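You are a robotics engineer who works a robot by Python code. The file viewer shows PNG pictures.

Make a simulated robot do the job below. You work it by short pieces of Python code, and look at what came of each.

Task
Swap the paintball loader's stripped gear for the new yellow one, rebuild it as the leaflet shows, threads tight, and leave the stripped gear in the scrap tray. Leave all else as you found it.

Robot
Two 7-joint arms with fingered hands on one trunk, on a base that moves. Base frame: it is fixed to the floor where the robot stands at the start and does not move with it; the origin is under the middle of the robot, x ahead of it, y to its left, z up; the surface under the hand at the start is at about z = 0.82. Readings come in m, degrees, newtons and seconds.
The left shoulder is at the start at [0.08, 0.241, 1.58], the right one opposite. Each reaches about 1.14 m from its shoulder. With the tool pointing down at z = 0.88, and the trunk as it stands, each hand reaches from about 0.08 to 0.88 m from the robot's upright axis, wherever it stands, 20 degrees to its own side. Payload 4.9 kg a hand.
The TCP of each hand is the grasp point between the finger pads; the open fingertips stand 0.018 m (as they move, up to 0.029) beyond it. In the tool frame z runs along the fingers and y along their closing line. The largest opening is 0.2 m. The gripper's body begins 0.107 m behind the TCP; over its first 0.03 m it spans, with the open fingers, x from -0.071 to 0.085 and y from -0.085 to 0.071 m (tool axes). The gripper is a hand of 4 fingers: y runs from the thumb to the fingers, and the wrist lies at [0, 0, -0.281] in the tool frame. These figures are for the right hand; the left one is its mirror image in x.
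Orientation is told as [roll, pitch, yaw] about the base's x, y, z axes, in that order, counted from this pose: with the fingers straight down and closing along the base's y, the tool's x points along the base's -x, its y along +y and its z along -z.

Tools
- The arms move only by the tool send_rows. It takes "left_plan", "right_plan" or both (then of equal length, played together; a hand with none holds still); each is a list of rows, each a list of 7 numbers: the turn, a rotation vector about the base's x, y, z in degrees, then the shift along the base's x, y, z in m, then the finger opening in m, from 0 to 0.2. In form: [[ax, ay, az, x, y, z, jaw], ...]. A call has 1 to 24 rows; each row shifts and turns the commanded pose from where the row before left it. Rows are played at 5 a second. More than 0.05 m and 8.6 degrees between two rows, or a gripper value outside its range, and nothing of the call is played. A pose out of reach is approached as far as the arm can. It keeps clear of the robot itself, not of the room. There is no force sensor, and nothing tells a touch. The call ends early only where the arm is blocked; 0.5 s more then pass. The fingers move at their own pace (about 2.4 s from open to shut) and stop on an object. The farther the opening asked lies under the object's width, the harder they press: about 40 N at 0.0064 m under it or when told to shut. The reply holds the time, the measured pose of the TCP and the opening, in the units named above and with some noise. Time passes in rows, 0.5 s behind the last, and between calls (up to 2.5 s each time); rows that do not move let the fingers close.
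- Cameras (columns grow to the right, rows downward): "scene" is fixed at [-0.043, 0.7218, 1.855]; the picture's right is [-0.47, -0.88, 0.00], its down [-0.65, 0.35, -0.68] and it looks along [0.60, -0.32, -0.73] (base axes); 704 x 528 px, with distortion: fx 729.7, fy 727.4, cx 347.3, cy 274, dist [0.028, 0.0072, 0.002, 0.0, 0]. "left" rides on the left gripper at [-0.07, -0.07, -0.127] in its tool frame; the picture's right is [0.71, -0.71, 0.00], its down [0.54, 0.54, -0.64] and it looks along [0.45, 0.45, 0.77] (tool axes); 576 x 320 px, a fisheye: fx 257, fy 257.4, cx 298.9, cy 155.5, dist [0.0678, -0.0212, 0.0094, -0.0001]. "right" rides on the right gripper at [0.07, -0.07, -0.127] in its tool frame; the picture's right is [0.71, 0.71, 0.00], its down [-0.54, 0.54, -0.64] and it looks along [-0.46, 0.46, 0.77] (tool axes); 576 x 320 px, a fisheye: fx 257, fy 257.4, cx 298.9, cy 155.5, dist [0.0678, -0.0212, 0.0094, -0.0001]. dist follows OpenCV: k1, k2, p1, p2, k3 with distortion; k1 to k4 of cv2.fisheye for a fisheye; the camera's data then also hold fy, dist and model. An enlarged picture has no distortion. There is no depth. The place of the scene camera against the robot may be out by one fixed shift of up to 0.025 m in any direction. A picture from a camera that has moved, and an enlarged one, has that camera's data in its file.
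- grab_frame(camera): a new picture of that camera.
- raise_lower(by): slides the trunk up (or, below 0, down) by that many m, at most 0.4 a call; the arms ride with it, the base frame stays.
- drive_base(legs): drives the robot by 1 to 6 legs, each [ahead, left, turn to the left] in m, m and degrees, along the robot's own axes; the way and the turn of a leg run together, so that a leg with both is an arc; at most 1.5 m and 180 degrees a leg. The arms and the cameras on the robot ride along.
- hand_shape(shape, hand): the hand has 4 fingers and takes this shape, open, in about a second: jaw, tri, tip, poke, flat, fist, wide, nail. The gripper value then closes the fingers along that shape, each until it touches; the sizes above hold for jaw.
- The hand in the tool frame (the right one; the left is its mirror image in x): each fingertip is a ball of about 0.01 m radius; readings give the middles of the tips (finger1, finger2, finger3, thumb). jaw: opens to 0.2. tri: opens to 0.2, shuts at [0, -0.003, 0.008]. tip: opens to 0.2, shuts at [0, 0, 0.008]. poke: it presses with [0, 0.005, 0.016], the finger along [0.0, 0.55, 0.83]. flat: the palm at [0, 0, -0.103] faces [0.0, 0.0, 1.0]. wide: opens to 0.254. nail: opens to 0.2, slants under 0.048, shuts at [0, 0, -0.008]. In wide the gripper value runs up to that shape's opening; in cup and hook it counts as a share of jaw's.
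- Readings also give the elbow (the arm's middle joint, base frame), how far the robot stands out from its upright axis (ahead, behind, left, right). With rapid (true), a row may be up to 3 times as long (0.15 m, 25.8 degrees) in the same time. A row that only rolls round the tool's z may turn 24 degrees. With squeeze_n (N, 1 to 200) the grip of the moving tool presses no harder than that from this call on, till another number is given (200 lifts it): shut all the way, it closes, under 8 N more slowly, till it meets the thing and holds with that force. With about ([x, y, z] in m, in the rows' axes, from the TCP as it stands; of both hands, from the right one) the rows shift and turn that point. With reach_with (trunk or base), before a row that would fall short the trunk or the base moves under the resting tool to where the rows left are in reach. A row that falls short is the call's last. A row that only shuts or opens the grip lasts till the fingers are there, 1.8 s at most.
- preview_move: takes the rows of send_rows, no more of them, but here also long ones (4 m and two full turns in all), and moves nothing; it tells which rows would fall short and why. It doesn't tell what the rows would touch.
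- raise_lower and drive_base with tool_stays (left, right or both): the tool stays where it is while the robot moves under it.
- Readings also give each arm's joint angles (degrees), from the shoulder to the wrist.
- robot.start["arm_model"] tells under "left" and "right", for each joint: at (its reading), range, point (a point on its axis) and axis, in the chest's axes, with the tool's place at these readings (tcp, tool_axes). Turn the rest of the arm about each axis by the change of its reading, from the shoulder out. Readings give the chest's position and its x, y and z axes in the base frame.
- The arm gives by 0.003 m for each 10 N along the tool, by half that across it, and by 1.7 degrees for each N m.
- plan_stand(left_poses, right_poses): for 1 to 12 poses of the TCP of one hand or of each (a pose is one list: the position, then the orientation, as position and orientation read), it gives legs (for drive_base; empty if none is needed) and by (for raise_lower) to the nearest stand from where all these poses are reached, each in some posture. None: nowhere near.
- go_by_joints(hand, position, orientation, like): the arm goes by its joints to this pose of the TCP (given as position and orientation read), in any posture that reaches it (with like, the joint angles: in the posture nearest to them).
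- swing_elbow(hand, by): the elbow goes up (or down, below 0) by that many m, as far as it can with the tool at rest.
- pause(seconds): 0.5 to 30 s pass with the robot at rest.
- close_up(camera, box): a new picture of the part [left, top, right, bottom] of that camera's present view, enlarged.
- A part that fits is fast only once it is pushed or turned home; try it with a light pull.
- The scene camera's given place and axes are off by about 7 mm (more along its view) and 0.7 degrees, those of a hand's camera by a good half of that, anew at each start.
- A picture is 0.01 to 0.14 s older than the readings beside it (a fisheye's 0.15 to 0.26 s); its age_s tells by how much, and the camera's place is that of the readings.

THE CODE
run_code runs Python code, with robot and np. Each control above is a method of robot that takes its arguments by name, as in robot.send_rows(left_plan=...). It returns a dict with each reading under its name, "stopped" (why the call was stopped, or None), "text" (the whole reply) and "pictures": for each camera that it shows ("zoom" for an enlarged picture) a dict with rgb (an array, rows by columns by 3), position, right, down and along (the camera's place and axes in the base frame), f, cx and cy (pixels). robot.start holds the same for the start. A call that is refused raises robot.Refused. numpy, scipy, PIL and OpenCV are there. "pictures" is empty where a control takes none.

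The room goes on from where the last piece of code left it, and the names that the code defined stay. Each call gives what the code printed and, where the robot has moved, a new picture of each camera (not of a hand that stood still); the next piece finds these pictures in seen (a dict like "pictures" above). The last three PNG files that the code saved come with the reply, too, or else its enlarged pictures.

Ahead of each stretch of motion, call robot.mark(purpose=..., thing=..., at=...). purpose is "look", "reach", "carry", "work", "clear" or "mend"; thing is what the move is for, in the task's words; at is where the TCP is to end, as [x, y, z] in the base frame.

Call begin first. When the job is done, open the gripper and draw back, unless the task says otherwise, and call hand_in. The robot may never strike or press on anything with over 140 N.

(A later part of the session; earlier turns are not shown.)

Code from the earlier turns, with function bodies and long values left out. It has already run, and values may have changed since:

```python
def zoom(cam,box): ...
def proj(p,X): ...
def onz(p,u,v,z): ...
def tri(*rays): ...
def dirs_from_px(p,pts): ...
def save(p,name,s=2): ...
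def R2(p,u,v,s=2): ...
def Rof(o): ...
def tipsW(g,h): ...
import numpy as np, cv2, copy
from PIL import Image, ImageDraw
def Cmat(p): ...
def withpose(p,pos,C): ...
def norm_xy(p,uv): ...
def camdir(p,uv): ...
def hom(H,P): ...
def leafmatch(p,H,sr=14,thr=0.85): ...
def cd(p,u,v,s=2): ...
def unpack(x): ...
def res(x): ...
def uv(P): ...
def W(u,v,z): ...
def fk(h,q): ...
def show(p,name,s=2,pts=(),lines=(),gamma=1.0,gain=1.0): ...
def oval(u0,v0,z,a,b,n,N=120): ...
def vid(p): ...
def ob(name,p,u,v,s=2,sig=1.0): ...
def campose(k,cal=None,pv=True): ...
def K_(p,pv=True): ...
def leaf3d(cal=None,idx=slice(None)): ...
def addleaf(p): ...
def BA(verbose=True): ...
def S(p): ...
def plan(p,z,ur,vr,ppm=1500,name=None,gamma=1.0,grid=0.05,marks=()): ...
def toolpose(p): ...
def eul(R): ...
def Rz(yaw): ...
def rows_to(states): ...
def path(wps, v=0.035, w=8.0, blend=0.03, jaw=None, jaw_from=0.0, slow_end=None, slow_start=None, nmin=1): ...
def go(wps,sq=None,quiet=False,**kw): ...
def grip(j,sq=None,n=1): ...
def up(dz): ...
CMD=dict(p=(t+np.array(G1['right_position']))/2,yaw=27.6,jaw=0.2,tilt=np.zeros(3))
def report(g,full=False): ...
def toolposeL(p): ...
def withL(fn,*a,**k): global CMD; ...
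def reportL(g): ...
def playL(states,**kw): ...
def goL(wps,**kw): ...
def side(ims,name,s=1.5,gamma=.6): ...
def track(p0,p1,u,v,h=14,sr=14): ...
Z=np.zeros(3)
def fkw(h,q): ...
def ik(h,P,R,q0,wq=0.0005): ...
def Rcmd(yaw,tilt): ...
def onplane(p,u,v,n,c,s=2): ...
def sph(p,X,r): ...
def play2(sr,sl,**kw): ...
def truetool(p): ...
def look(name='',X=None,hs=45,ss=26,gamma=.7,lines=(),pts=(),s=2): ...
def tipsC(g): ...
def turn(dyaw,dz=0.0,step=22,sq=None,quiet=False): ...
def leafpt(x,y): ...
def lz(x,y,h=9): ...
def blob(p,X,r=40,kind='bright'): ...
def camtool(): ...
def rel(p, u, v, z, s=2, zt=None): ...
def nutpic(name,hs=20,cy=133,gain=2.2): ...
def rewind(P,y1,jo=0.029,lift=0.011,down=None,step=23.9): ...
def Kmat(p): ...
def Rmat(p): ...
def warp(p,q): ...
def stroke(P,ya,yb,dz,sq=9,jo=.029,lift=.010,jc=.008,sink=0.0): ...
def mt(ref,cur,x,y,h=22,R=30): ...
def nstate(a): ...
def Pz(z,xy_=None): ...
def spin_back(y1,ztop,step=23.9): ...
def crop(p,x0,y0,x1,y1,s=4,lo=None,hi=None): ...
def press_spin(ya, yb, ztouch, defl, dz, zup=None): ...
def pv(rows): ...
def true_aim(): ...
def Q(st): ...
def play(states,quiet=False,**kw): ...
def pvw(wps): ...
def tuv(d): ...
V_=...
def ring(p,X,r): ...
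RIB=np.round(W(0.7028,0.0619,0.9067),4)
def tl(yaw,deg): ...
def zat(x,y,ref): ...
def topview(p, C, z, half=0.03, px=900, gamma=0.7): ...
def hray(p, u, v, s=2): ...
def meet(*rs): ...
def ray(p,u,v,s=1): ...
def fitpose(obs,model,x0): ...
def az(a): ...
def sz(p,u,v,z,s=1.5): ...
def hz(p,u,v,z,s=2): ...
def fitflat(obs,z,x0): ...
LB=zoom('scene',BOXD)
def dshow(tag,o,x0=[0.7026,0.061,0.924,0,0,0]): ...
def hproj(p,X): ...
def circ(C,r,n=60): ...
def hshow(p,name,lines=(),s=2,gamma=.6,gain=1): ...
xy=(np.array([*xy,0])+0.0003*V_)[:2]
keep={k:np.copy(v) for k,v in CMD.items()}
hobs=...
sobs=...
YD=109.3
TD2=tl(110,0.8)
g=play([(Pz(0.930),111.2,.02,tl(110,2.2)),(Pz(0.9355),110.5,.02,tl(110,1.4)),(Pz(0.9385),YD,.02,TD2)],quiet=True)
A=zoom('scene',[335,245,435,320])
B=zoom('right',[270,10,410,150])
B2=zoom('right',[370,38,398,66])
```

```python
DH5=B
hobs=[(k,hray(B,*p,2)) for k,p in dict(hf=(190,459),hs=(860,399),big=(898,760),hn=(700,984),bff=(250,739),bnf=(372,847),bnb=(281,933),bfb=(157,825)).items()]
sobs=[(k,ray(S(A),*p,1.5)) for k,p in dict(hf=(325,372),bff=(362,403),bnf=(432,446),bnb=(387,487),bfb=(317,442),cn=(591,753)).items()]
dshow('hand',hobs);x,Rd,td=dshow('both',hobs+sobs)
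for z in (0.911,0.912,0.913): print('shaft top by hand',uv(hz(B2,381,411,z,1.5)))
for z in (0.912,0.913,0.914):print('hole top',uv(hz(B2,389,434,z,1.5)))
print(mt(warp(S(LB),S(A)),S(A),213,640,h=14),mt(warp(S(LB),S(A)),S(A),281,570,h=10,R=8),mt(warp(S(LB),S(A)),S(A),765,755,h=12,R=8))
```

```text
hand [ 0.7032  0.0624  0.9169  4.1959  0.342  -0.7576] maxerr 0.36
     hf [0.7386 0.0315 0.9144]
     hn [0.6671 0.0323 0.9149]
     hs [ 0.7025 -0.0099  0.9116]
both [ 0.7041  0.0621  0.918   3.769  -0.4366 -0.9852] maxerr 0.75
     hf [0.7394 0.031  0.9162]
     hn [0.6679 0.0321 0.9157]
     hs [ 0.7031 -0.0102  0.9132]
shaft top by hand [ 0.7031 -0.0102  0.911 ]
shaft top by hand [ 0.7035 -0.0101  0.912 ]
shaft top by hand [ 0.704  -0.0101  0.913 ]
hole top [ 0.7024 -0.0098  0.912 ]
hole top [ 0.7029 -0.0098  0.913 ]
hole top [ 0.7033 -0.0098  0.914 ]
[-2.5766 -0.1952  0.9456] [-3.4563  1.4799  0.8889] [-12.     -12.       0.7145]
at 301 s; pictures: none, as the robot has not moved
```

```python
def about(c,yaw,tilt,shift):
    dR=Rcmd(yaw,tilt)@Rcmd(CMD['yaw'],CMD['tilt']).T
    return (np.array(c)+dR@(CMD['p']-c)+shift,yaw,CMD['jaw'],tilt)
hs_=W(0.7030,-0.0100,0.912)
robot.mark(purpose='carry',thing='deck',at=RIB.tolist())
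st=[about(hs_,109.5,tl(110,1.4),W(0.0004,-0.0002,-0.0008)),about(hs_,109.7,tl(110,2.0),W(0.0005,-0.0002,-0.0018)),about(hs_,109.9,tl(110,2.6),W(0.0005,-0.0002,-0.003))]
print([np.round(uv(s[0]),4) for s in st])
g=play(st,quiet=True);report(g)
def deckpics():
    A=zoom('scene',[335,245,435,320]);show(S(A),'s.png',s=1.5,gamma=.8)
    B=zoom('right',[270,10,410,150]);hshow(B,'h.png',gamma=.7)
    B2=zoom('right',[370,38,398,66]);hshow(B2,'h2.png',s=1.5);return A,B,B2
A,B,B2=deckpics()
```

```text
[array([0.7033, 0.0617, 0.9369]), array([0.7031, 0.0619, 0.9352]), array([0.7029, 0.0622, 0.9332])]
t 302.0 stop None | cmd [0.6408 0.2955 0.9332] yaw 109.9 | read-cmd [ 1.6 -0.3  1. ] ori [0.2, 2.8, 110.5] open 0.0406 | cam-cmd [0.8 1.5 0.5] [  0.19   2.66 110.52]
   q [-51.4, 15.2, 37.0, 91.7, -11.8, -104.7, -160.2] tips [[0.115, -0.0003, 0.0062], [-0.0012, 0.0264, 0.0063], [-0.1154, 0.0004, 0.0051], [0.0006, -0.0252, 0.0071]]
at 302 s; pictures: scene, right, s.png, h.png, h2.png
```

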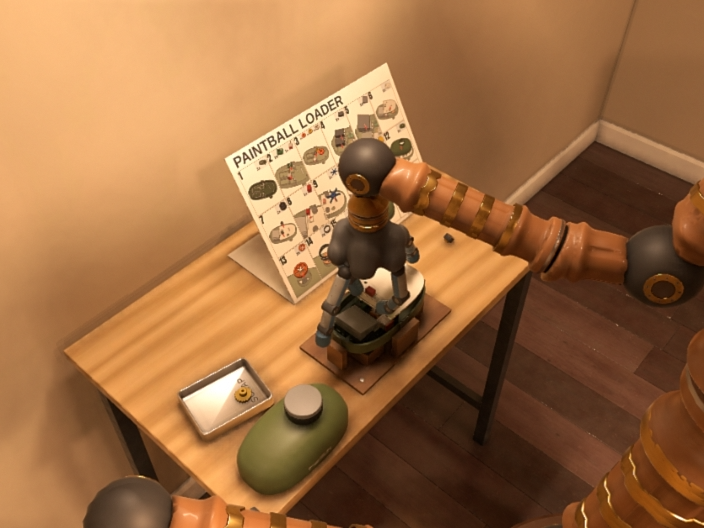

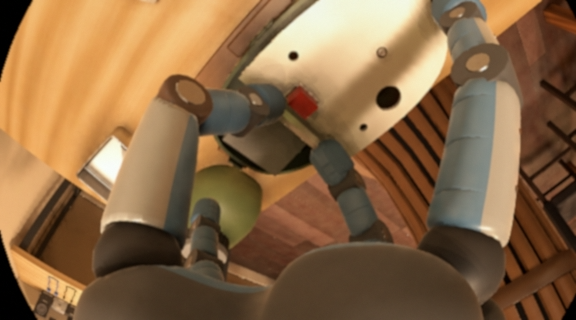

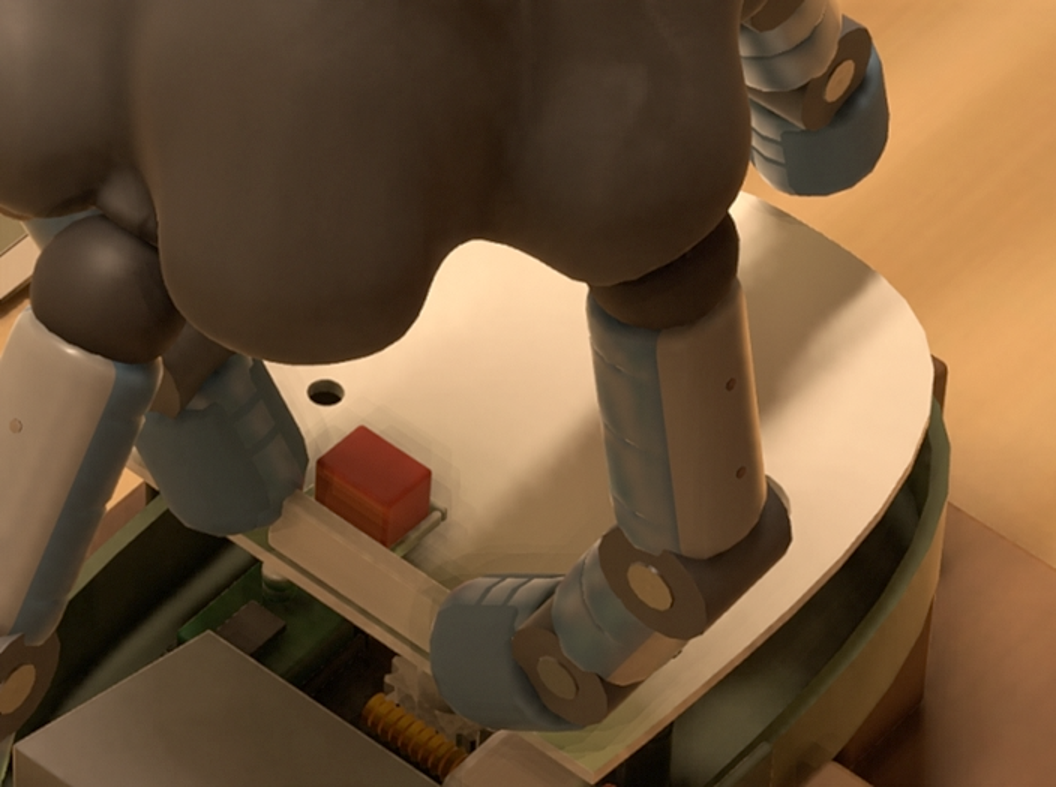

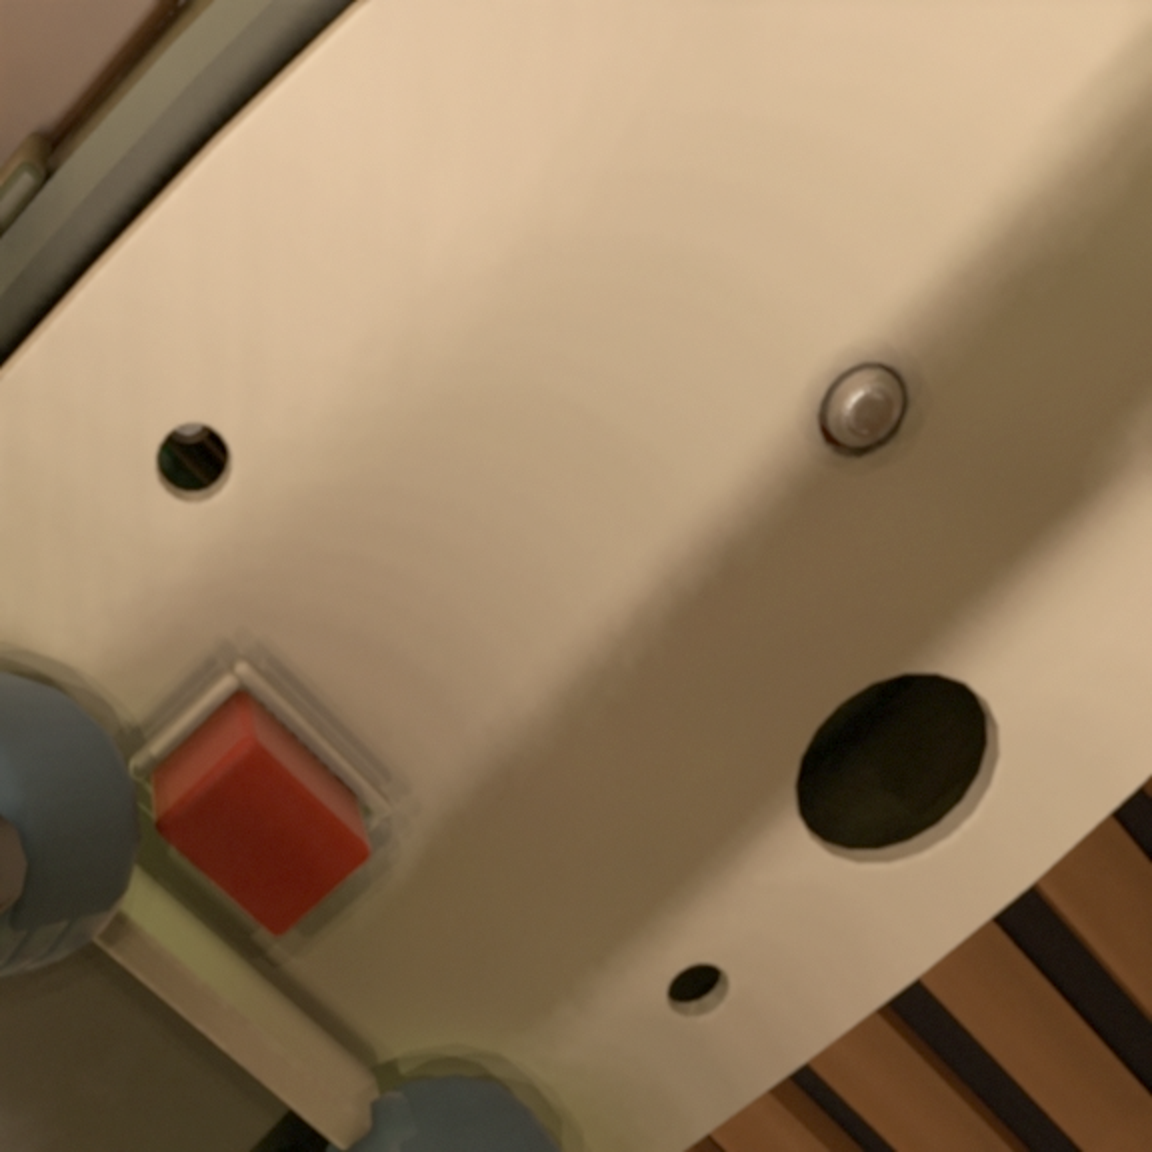

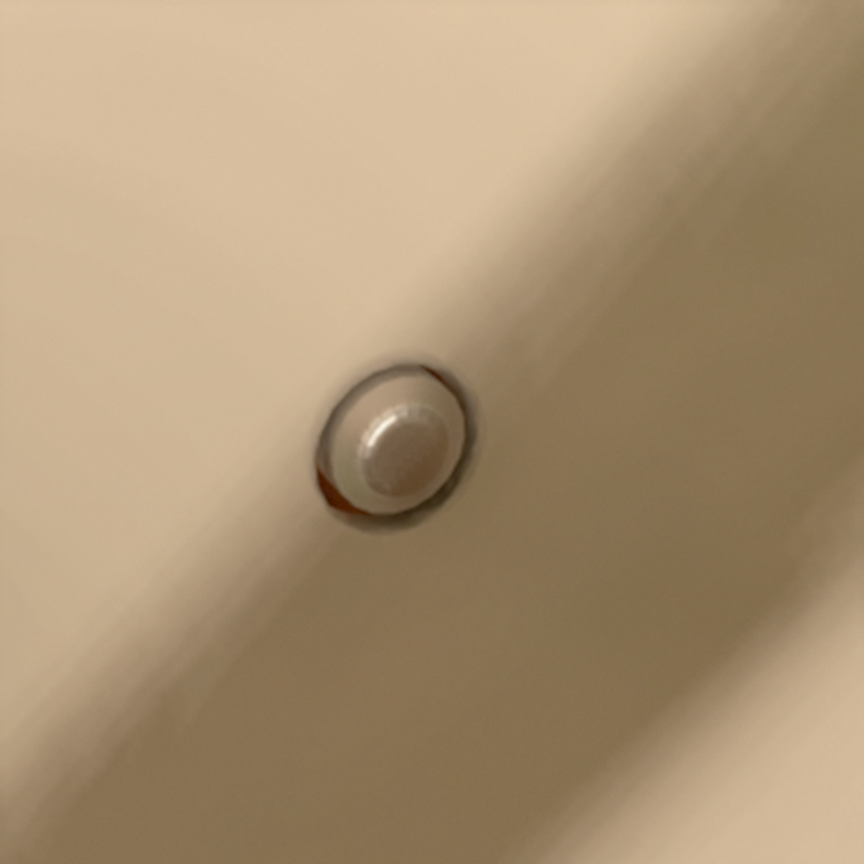

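```python
DH6=B
hobs=[(k,hray(B,*p,2)) for k,p in dict(hf=(194,462),hs=(865,409),big=(898,768),hn=(698,990),bff=(251,741),bnf=(371,851),bnb=(279,935),bfb=(156,827)).items()]
sobs=[(k,ray(S(A),*p,1.5)) for k,p in dict(hf=(325,392),bff=(361,425),bnf=(431,468),bnb=(386,509),bfb=(316,465),cn=(594,779)).items()]
dshow('hand',hobs);x,Rd,td=dshow('both',hobs+sobs)
print('shaft top by hand',uv(hz(B2,403,451,.912,1.5)))
B3=zoom('right',[282,44,306,68]);hshow(B3,'h3.png',s=1.5,lines=[circ(W(0.7394,0.0312,0.898),.0015,30)])
print(mt(warp(S(LB),S(A)),S(A),213,640,h=14))
```

```text
hand [ 0.703   0.0625  0.9114  1.783   0.3859 -0.6609] maxerr 0.29
     hf [0.7384 0.0315 0.9102]
     hn [0.6669 0.0323 0.9106]
     hs [ 0.7023 -0.0099  0.9091]
both [ 0.7037  0.0623  0.9125  1.6056 -0.4612 -0.806 ] maxerr 0.75
     hf [0.7391 0.0312 0.912 ]
     hn [0.6676 0.0321 0.9114]
     hs [ 0.7029 -0.0102  0.9105]
shaft top by hand [ 0.7032 -0.0099  0.912 ]
[-2.4905 -0.2129  0.9271]
at 302 s; pictures: h3.png
```

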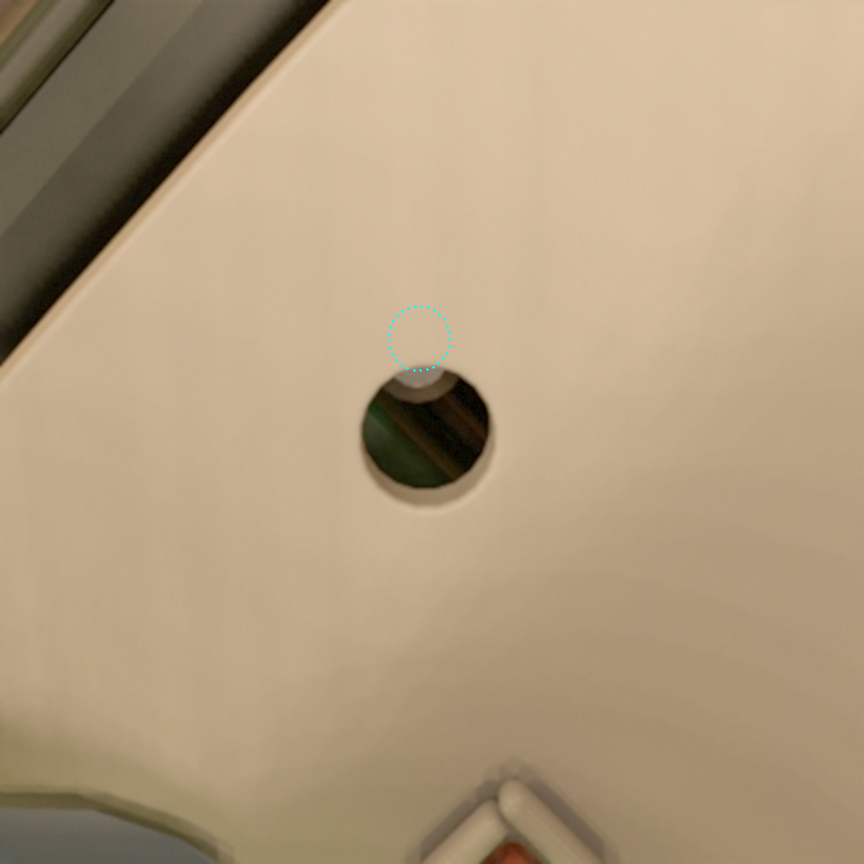

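```python
hs_=W(0.7028,-0.0100,0.910)
st=[about(hs_,109.9+.4*k,tl(110,2.6+1.1*k),W(0.0003*k,0,-0.009*k)) for k in (.2,.45,.75,1)]
print([np.round(uv(s[0]),4) for s in st])
g=play(st,quiet=True);report(g)
A=zoom('scene',[335,245,435,320]);show(S(A),'s.png',s=1.5,gamma=.8)
B=zoom('right',[270,10,410,150]);hshow(B,'h.png',gamma=.7)
B3=zoom('right',[282,44,306,68]);B4=zoom('right',[351,115,375,139])
Image.fromarray(np.hstack([((p['rgb']/255.)**.6*255).astype(np.uint8) for p in (B3,B4)])).save('h3.png')
```

```text
[array([0.7029, 0.0623, 0.9311]), array([0.7028, 0.0624, 0.9285]), array([0.7028, 0.0625, 0.9254]), array([0.7027, 0.0626, 0.9228])]
t 303.2 stop None | cmd [0.6405 0.2958 0.9228] yaw 110.3 | read-cmd [-0.4  0.4  0.6] ori [0.1, 3.9, 110.7] open 0.0406 | cam-cmd [1.4 0.4 0.5] [  0.05   3.88 110.91]
   q [-51.4, 15.2, 36.3, 90.1, -12.8, -103.6, -159.9] tips [[0.115, -0.0003, 0.0062], [0.0, 0.0255, 0.0061], [-0.1154, 0.0004, 0.0051], [0.0006, -0.0252, 0.0071]]
at 303 s; pictures: scene, right, s.png, h.png, h3.png
```

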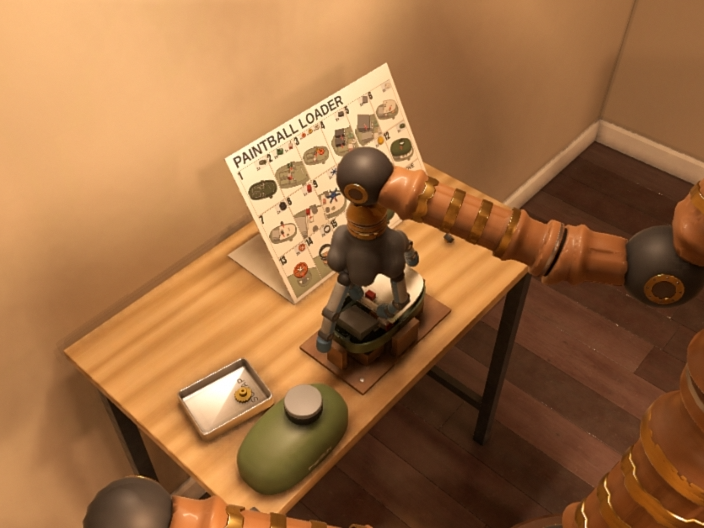

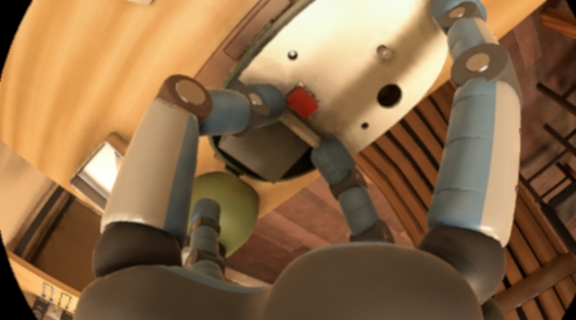

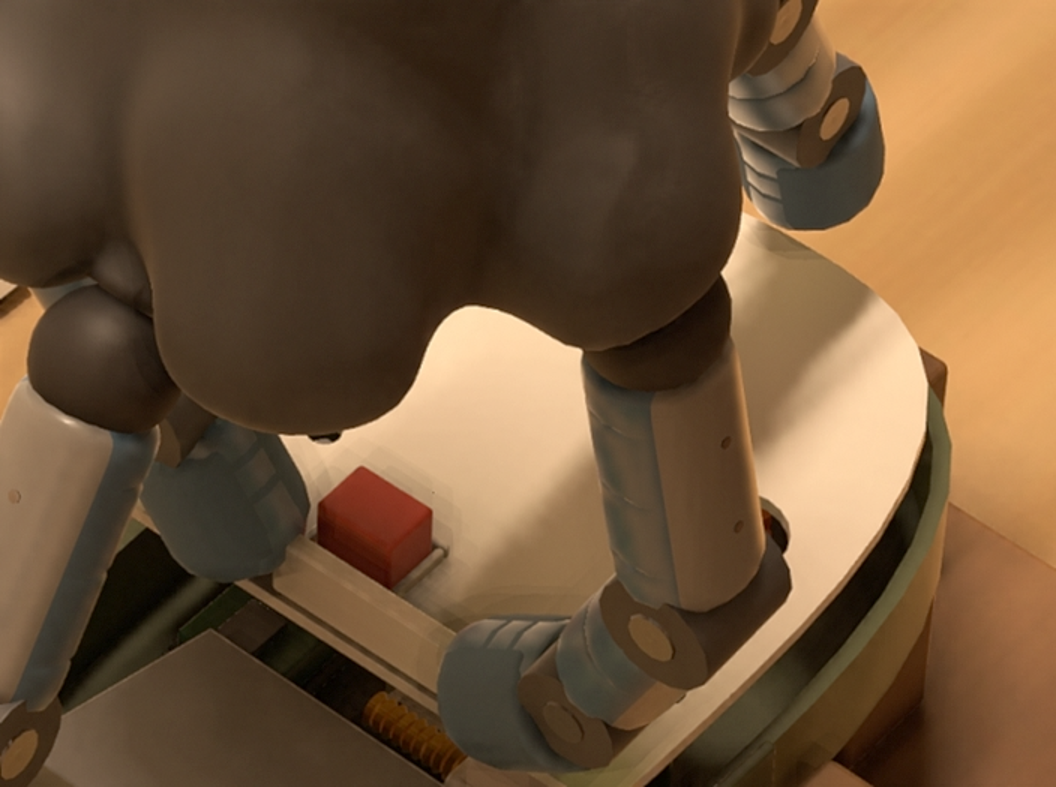

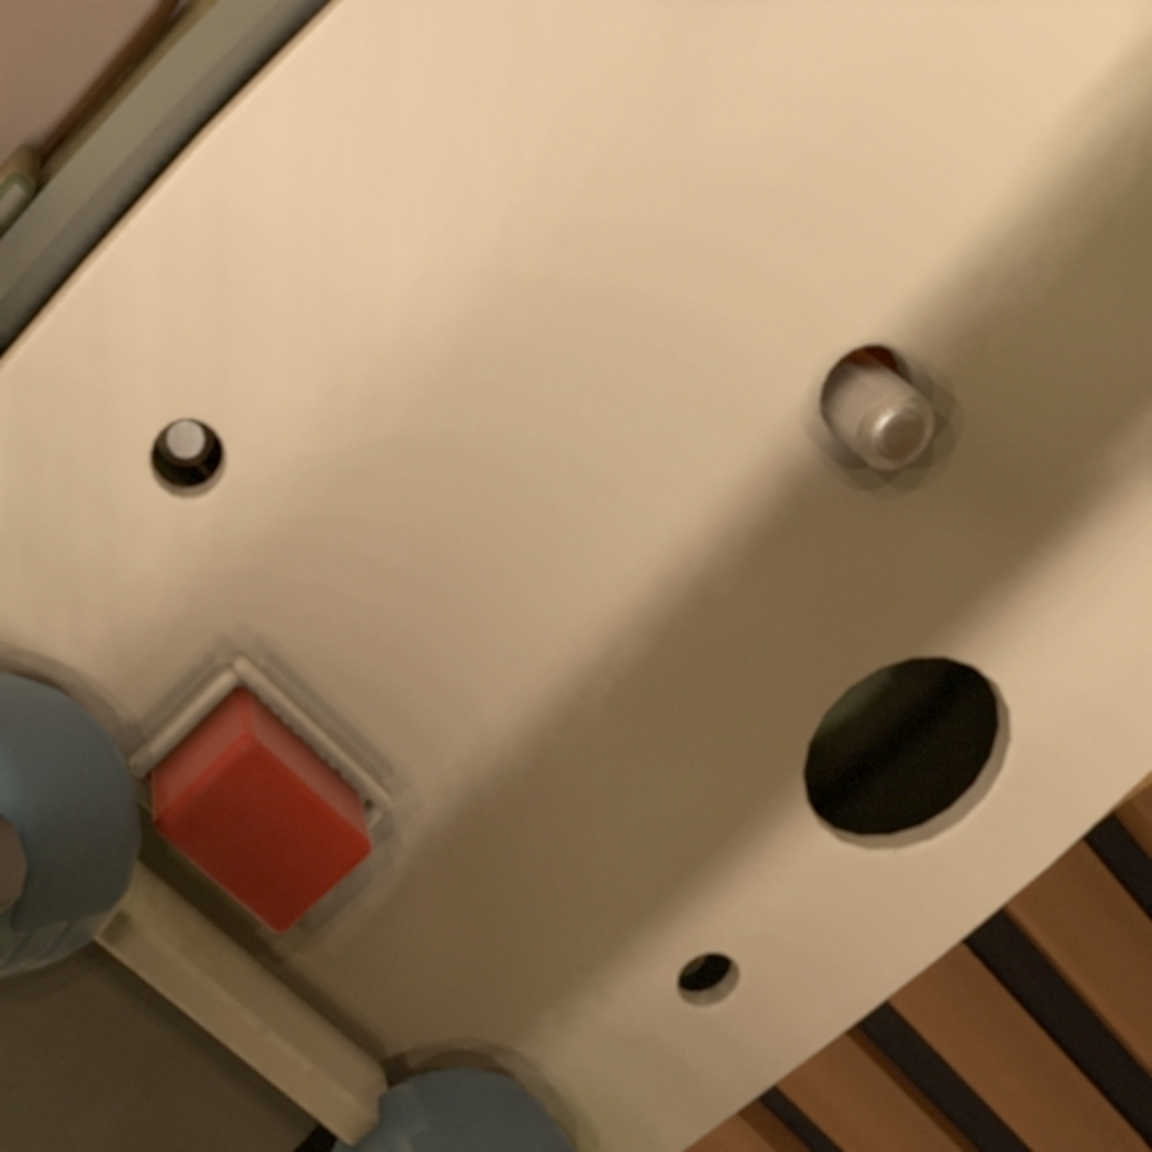

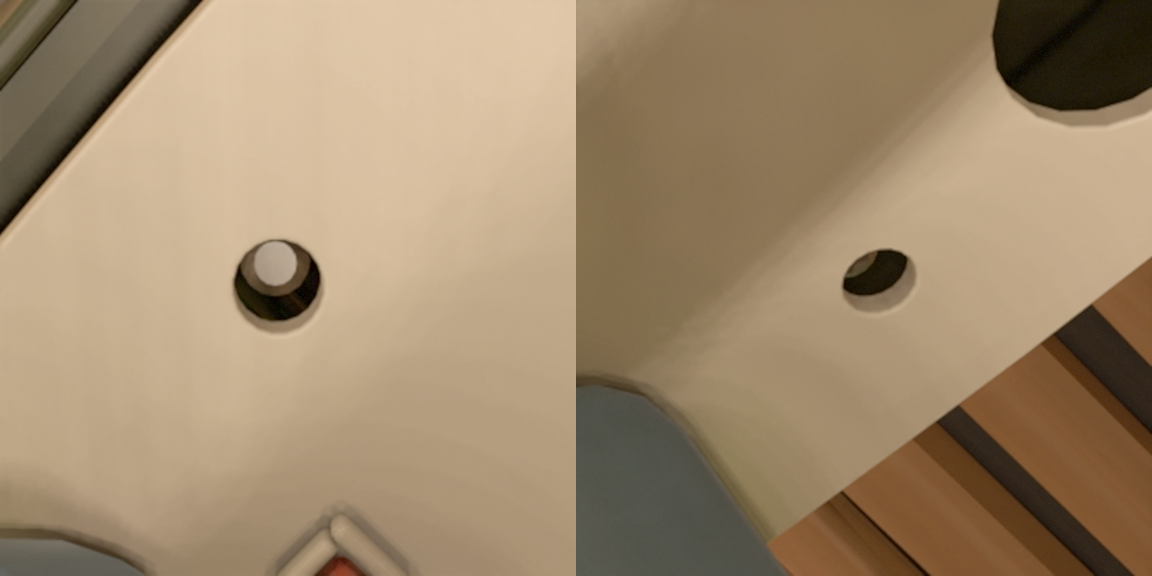

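```python
p0=CMD['p'].copy();YD=CMD['yaw'];TD2=CMD['tilt'].copy()
st=[(p0+W(0.0002,-0.0002,-d),YD,.02,TD2) for d in (0.001,0.0022,0.0035,0.005,0.0065)]
g=play(st,quiet=True);report(g)
A=zoom('scene',[335,245,435,320]);show(S(A),'s.png',s=1.5,gamma=.8)
B=zoom('right',[270,10,410,150]);hshow(B,'h.png',gamma=.7)
```

```text
t 304.4 stop None | cmd [0.6408 0.2957 0.9163] yaw 110.3 | read-cmd [-0.4  0.4  0.8] ori [0.1, 3.9, 110.7] open 0.0406 | cam-cmd [-0.7  1.1  0.6] [  0.01   3.88 110.78]
   q [-51.3, 15.1, 36.2, 89.4, -12.6, -102.7, -159.7] tips [[0.115, -0.0003, 0.0062], [0.0, 0.0255, 0.0061], [-0.1154, 0.0004, 0.0051], [0.0006, -0.0252, 0.0071]]
at 304 s; pictures: scene, right, s.png, h.png
```

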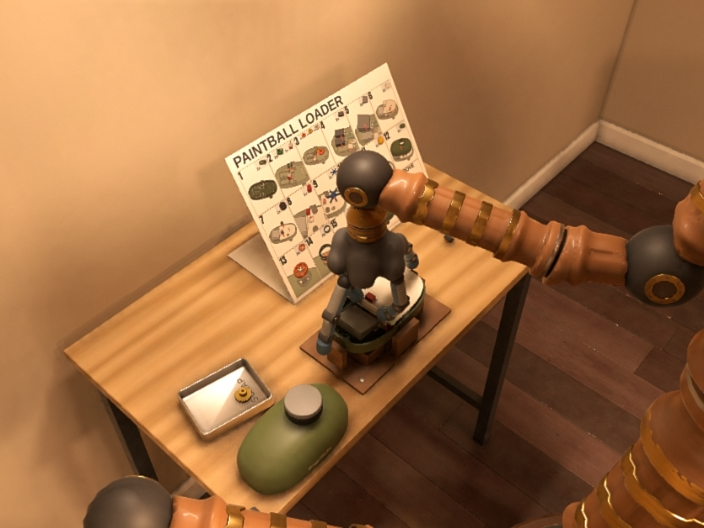

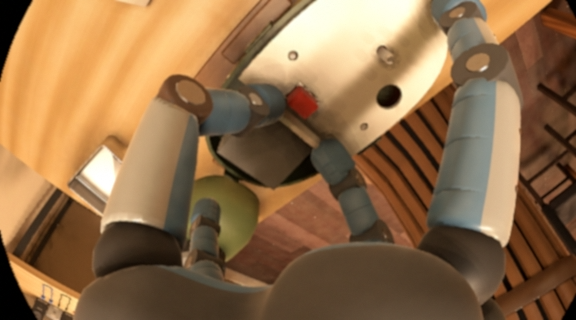

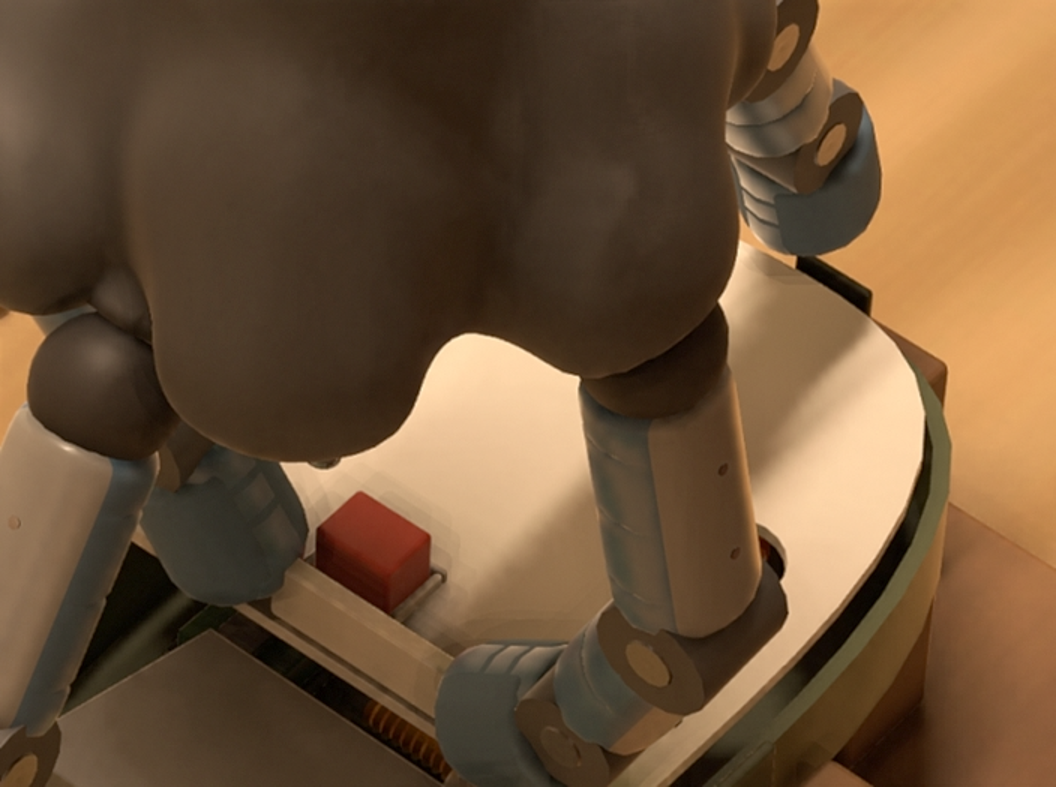

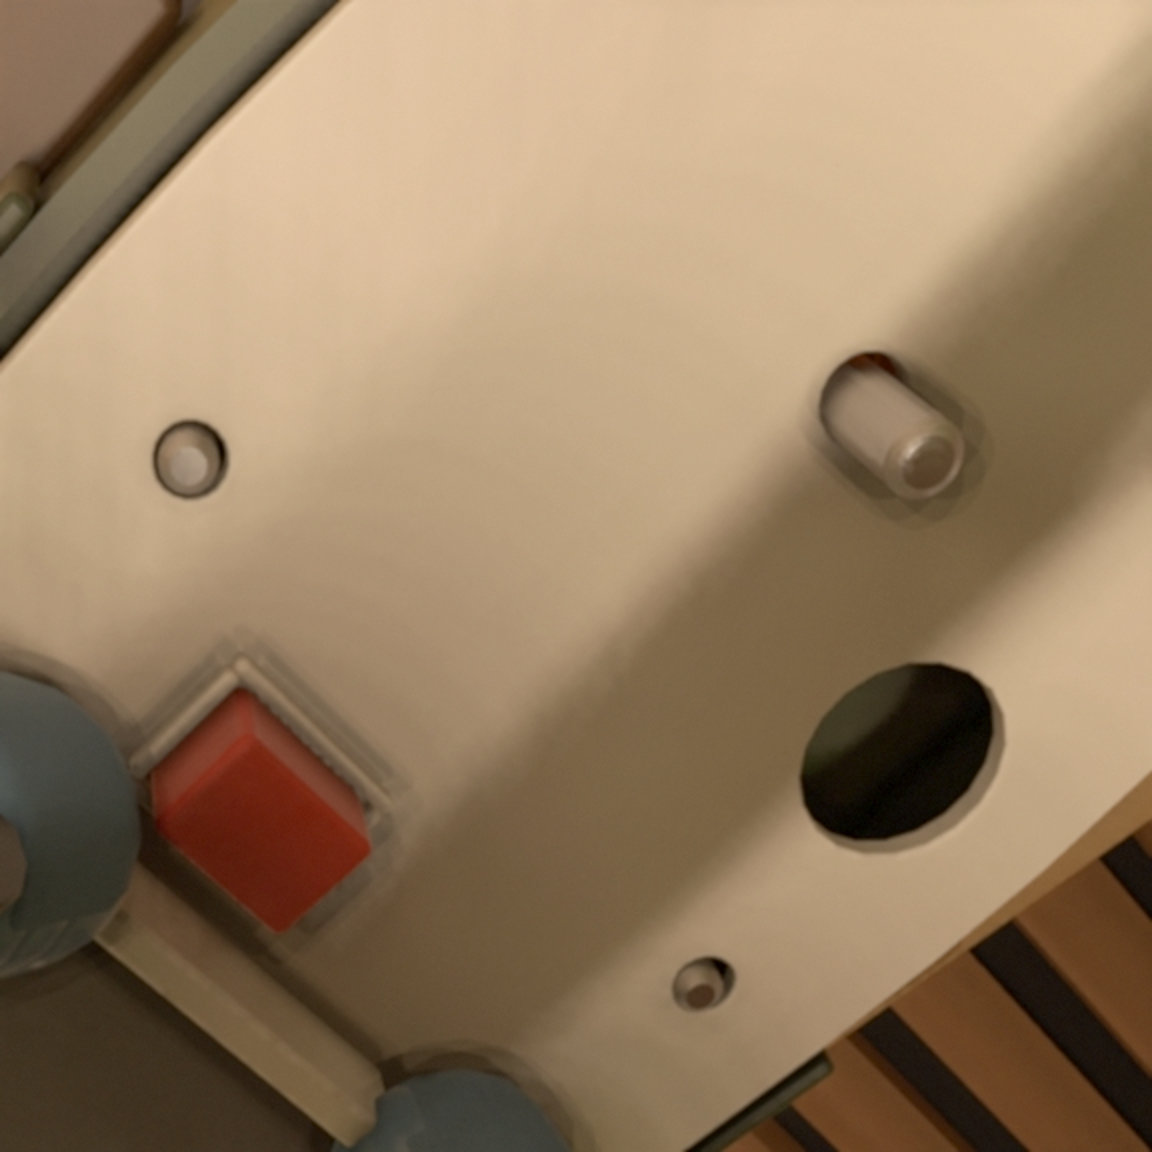

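```python
p0=CMD['p'].copy()
st=[(p0+W(0,-0.0005*k,-0.0095*k),YD,.02,tl(110,3.7-2.2*k)) for k in (.25,.5,.72,.88,1)]
g=play(st,quiet=True);report(g)
A=zoom('scene',[335,255,435,330]);show(S(A),'s.png',s=1.5,gamma=.8)
B=zoom('right',[270,10,410,150]);hshow(B,'h.png',gamma=.7)
```

```text
t 305.7 stop None | cmd [0.641  0.2952 0.9068] yaw 110.3 | read-cmd [-1.  -0.4  0.7] ori [0.1, 1.5, 110.8] open 0.0406 | cam-cmd [ 0.1 -0.7  0.6] [  0.08   1.47 110.89]
   q [-52.4, 14.4, 38.7, 89.4, -10.4, -100.9, -160.3] tips [[0.115, -0.0003, 0.0062], [0.0, 0.0255, 0.0061], [-0.1154, 0.0004, 0.0051], [0.0006, -0.0252, 0.0071]]
at 306 s; pictures: scene, right, s.png, h.png
```

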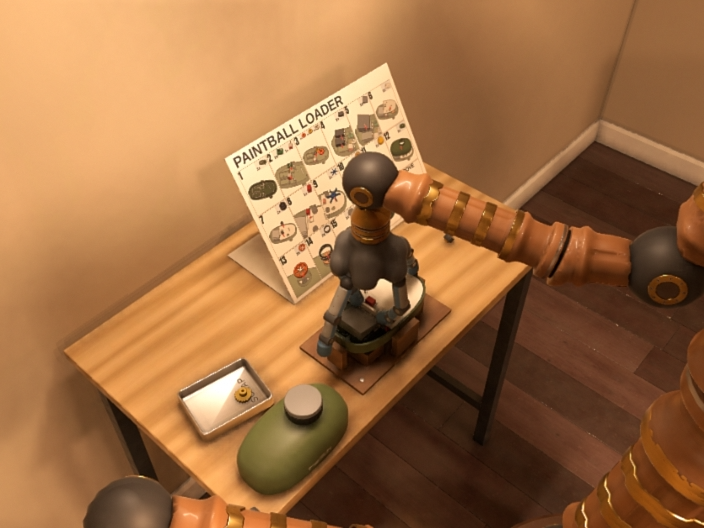

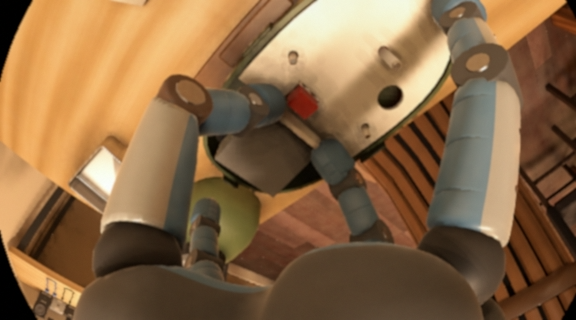

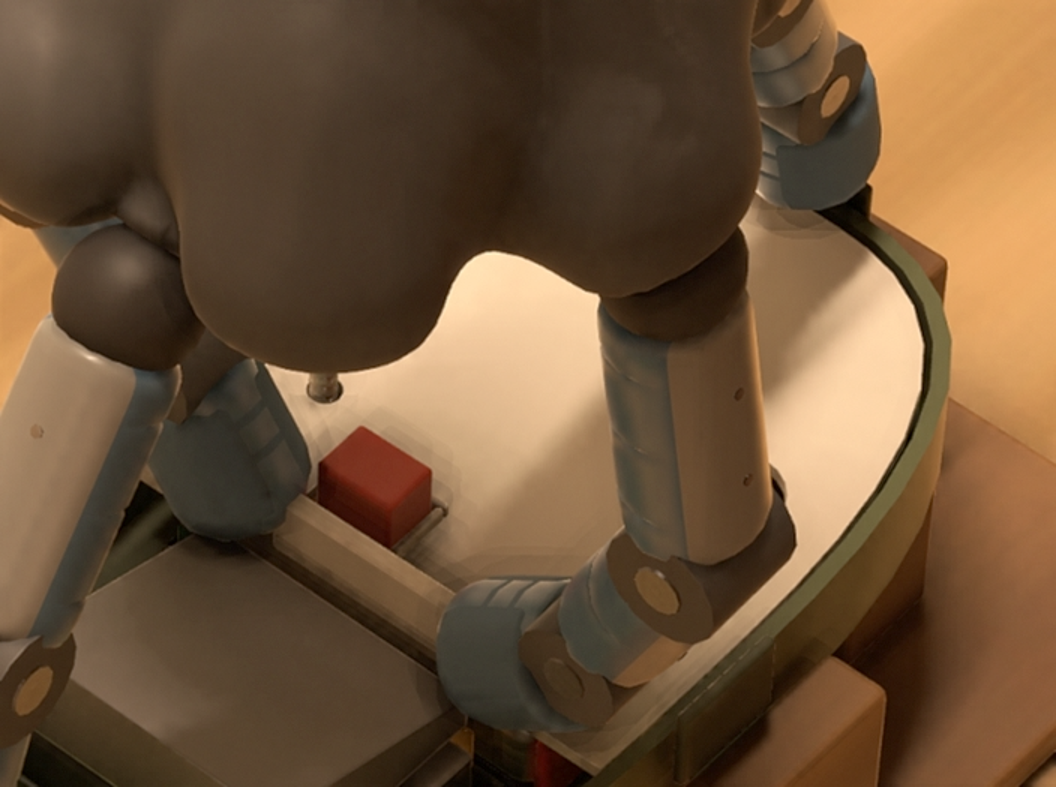

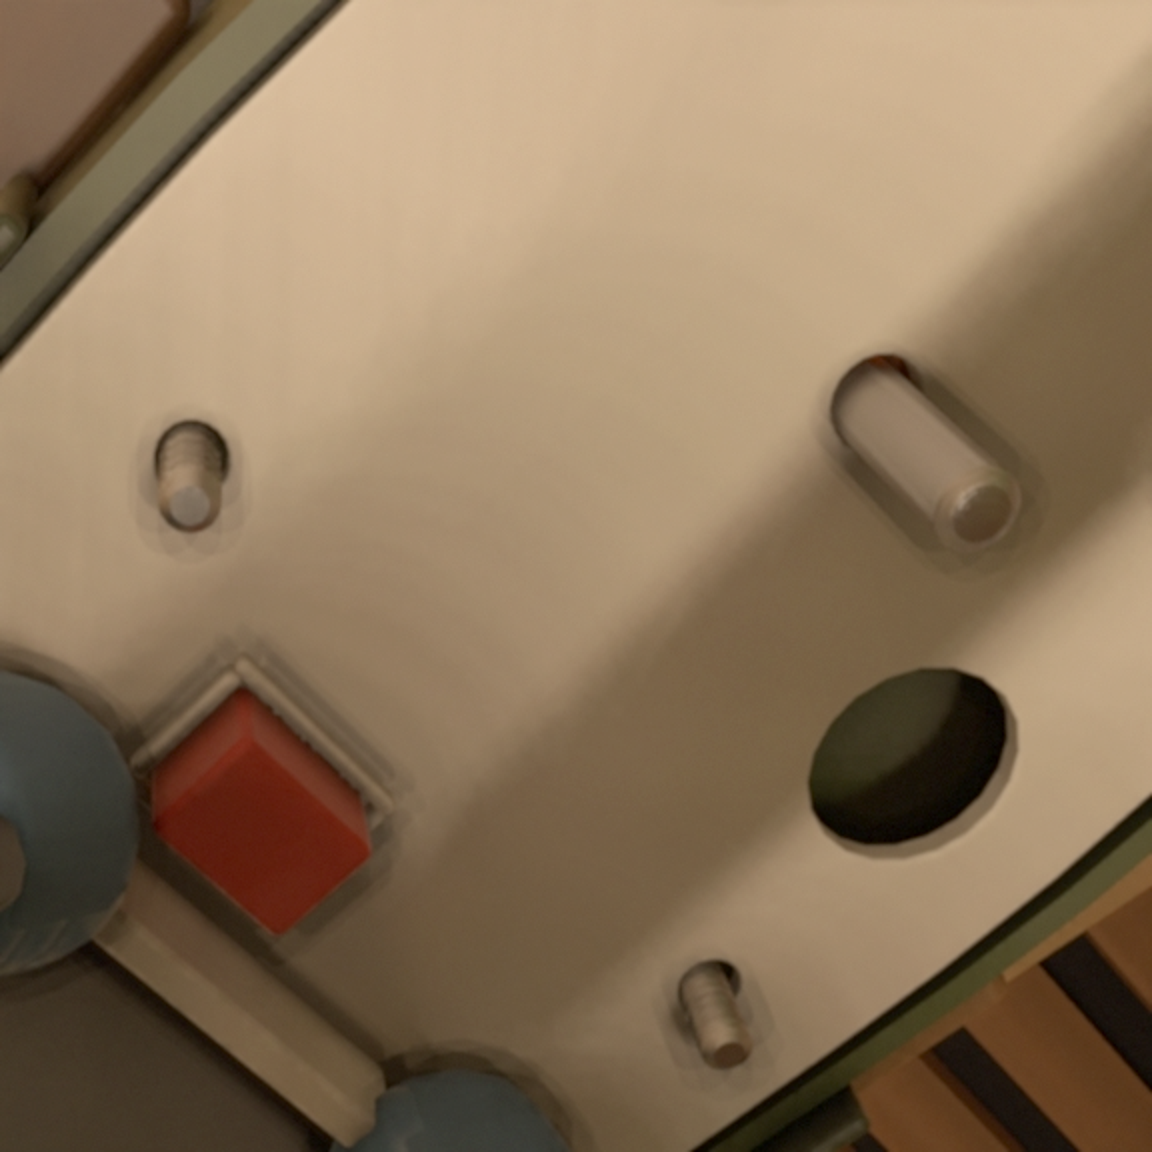

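```python
xy=CMD['p'][:2].copy()
robot.mark(purpose='clear',thing='deck',at=Pz(0.935).tolist())
T_=CMD['tilt'].copy()
g=play([(Pz(0.9068),YD,.057,T_),(Pz(0.911),YD,.057,T_*.7),(Pz(0.921),YD,.057,T_*.3),(Pz(0.935),YD,.057,Z)],quiet=True);report(g)
A=zoom('scene',[335,255,435,330]);show(S(A),'s.png',s=1.5,gamma=.8)
B=zoom('right',[260,0,400,140]);hshow(B,'h.png',gamma=.7)
N=zoom('scene',[432,215,472,250]);show(S(N),'nuts.png',s=1.5,gamma=.6)
```

```text
t 307.7 stop None | cmd [0.641  0.2952 0.935 ] yaw 110.3 | read-cmd [ 0.4  0.8 -1.1] ori [-0.1, 0.2, 110.8] open 0.0571 | cam-cmd [-1.8  0.7 -0.5] [ -0.04   0.34 110.83]
   q [-52.0, 14.4, 38.3, 93.1, -9.5, -104.3, -160.9] tips [[0.1462, 0.0003, -0.013], [-0.0001, 0.0369, 0.0078], [-0.1461, -0.0001, -0.0127], [0.0004, -0.0379, 0.0085]]
at 308 s; pictures: scene, right, s.png, h.png, nuts.png
```

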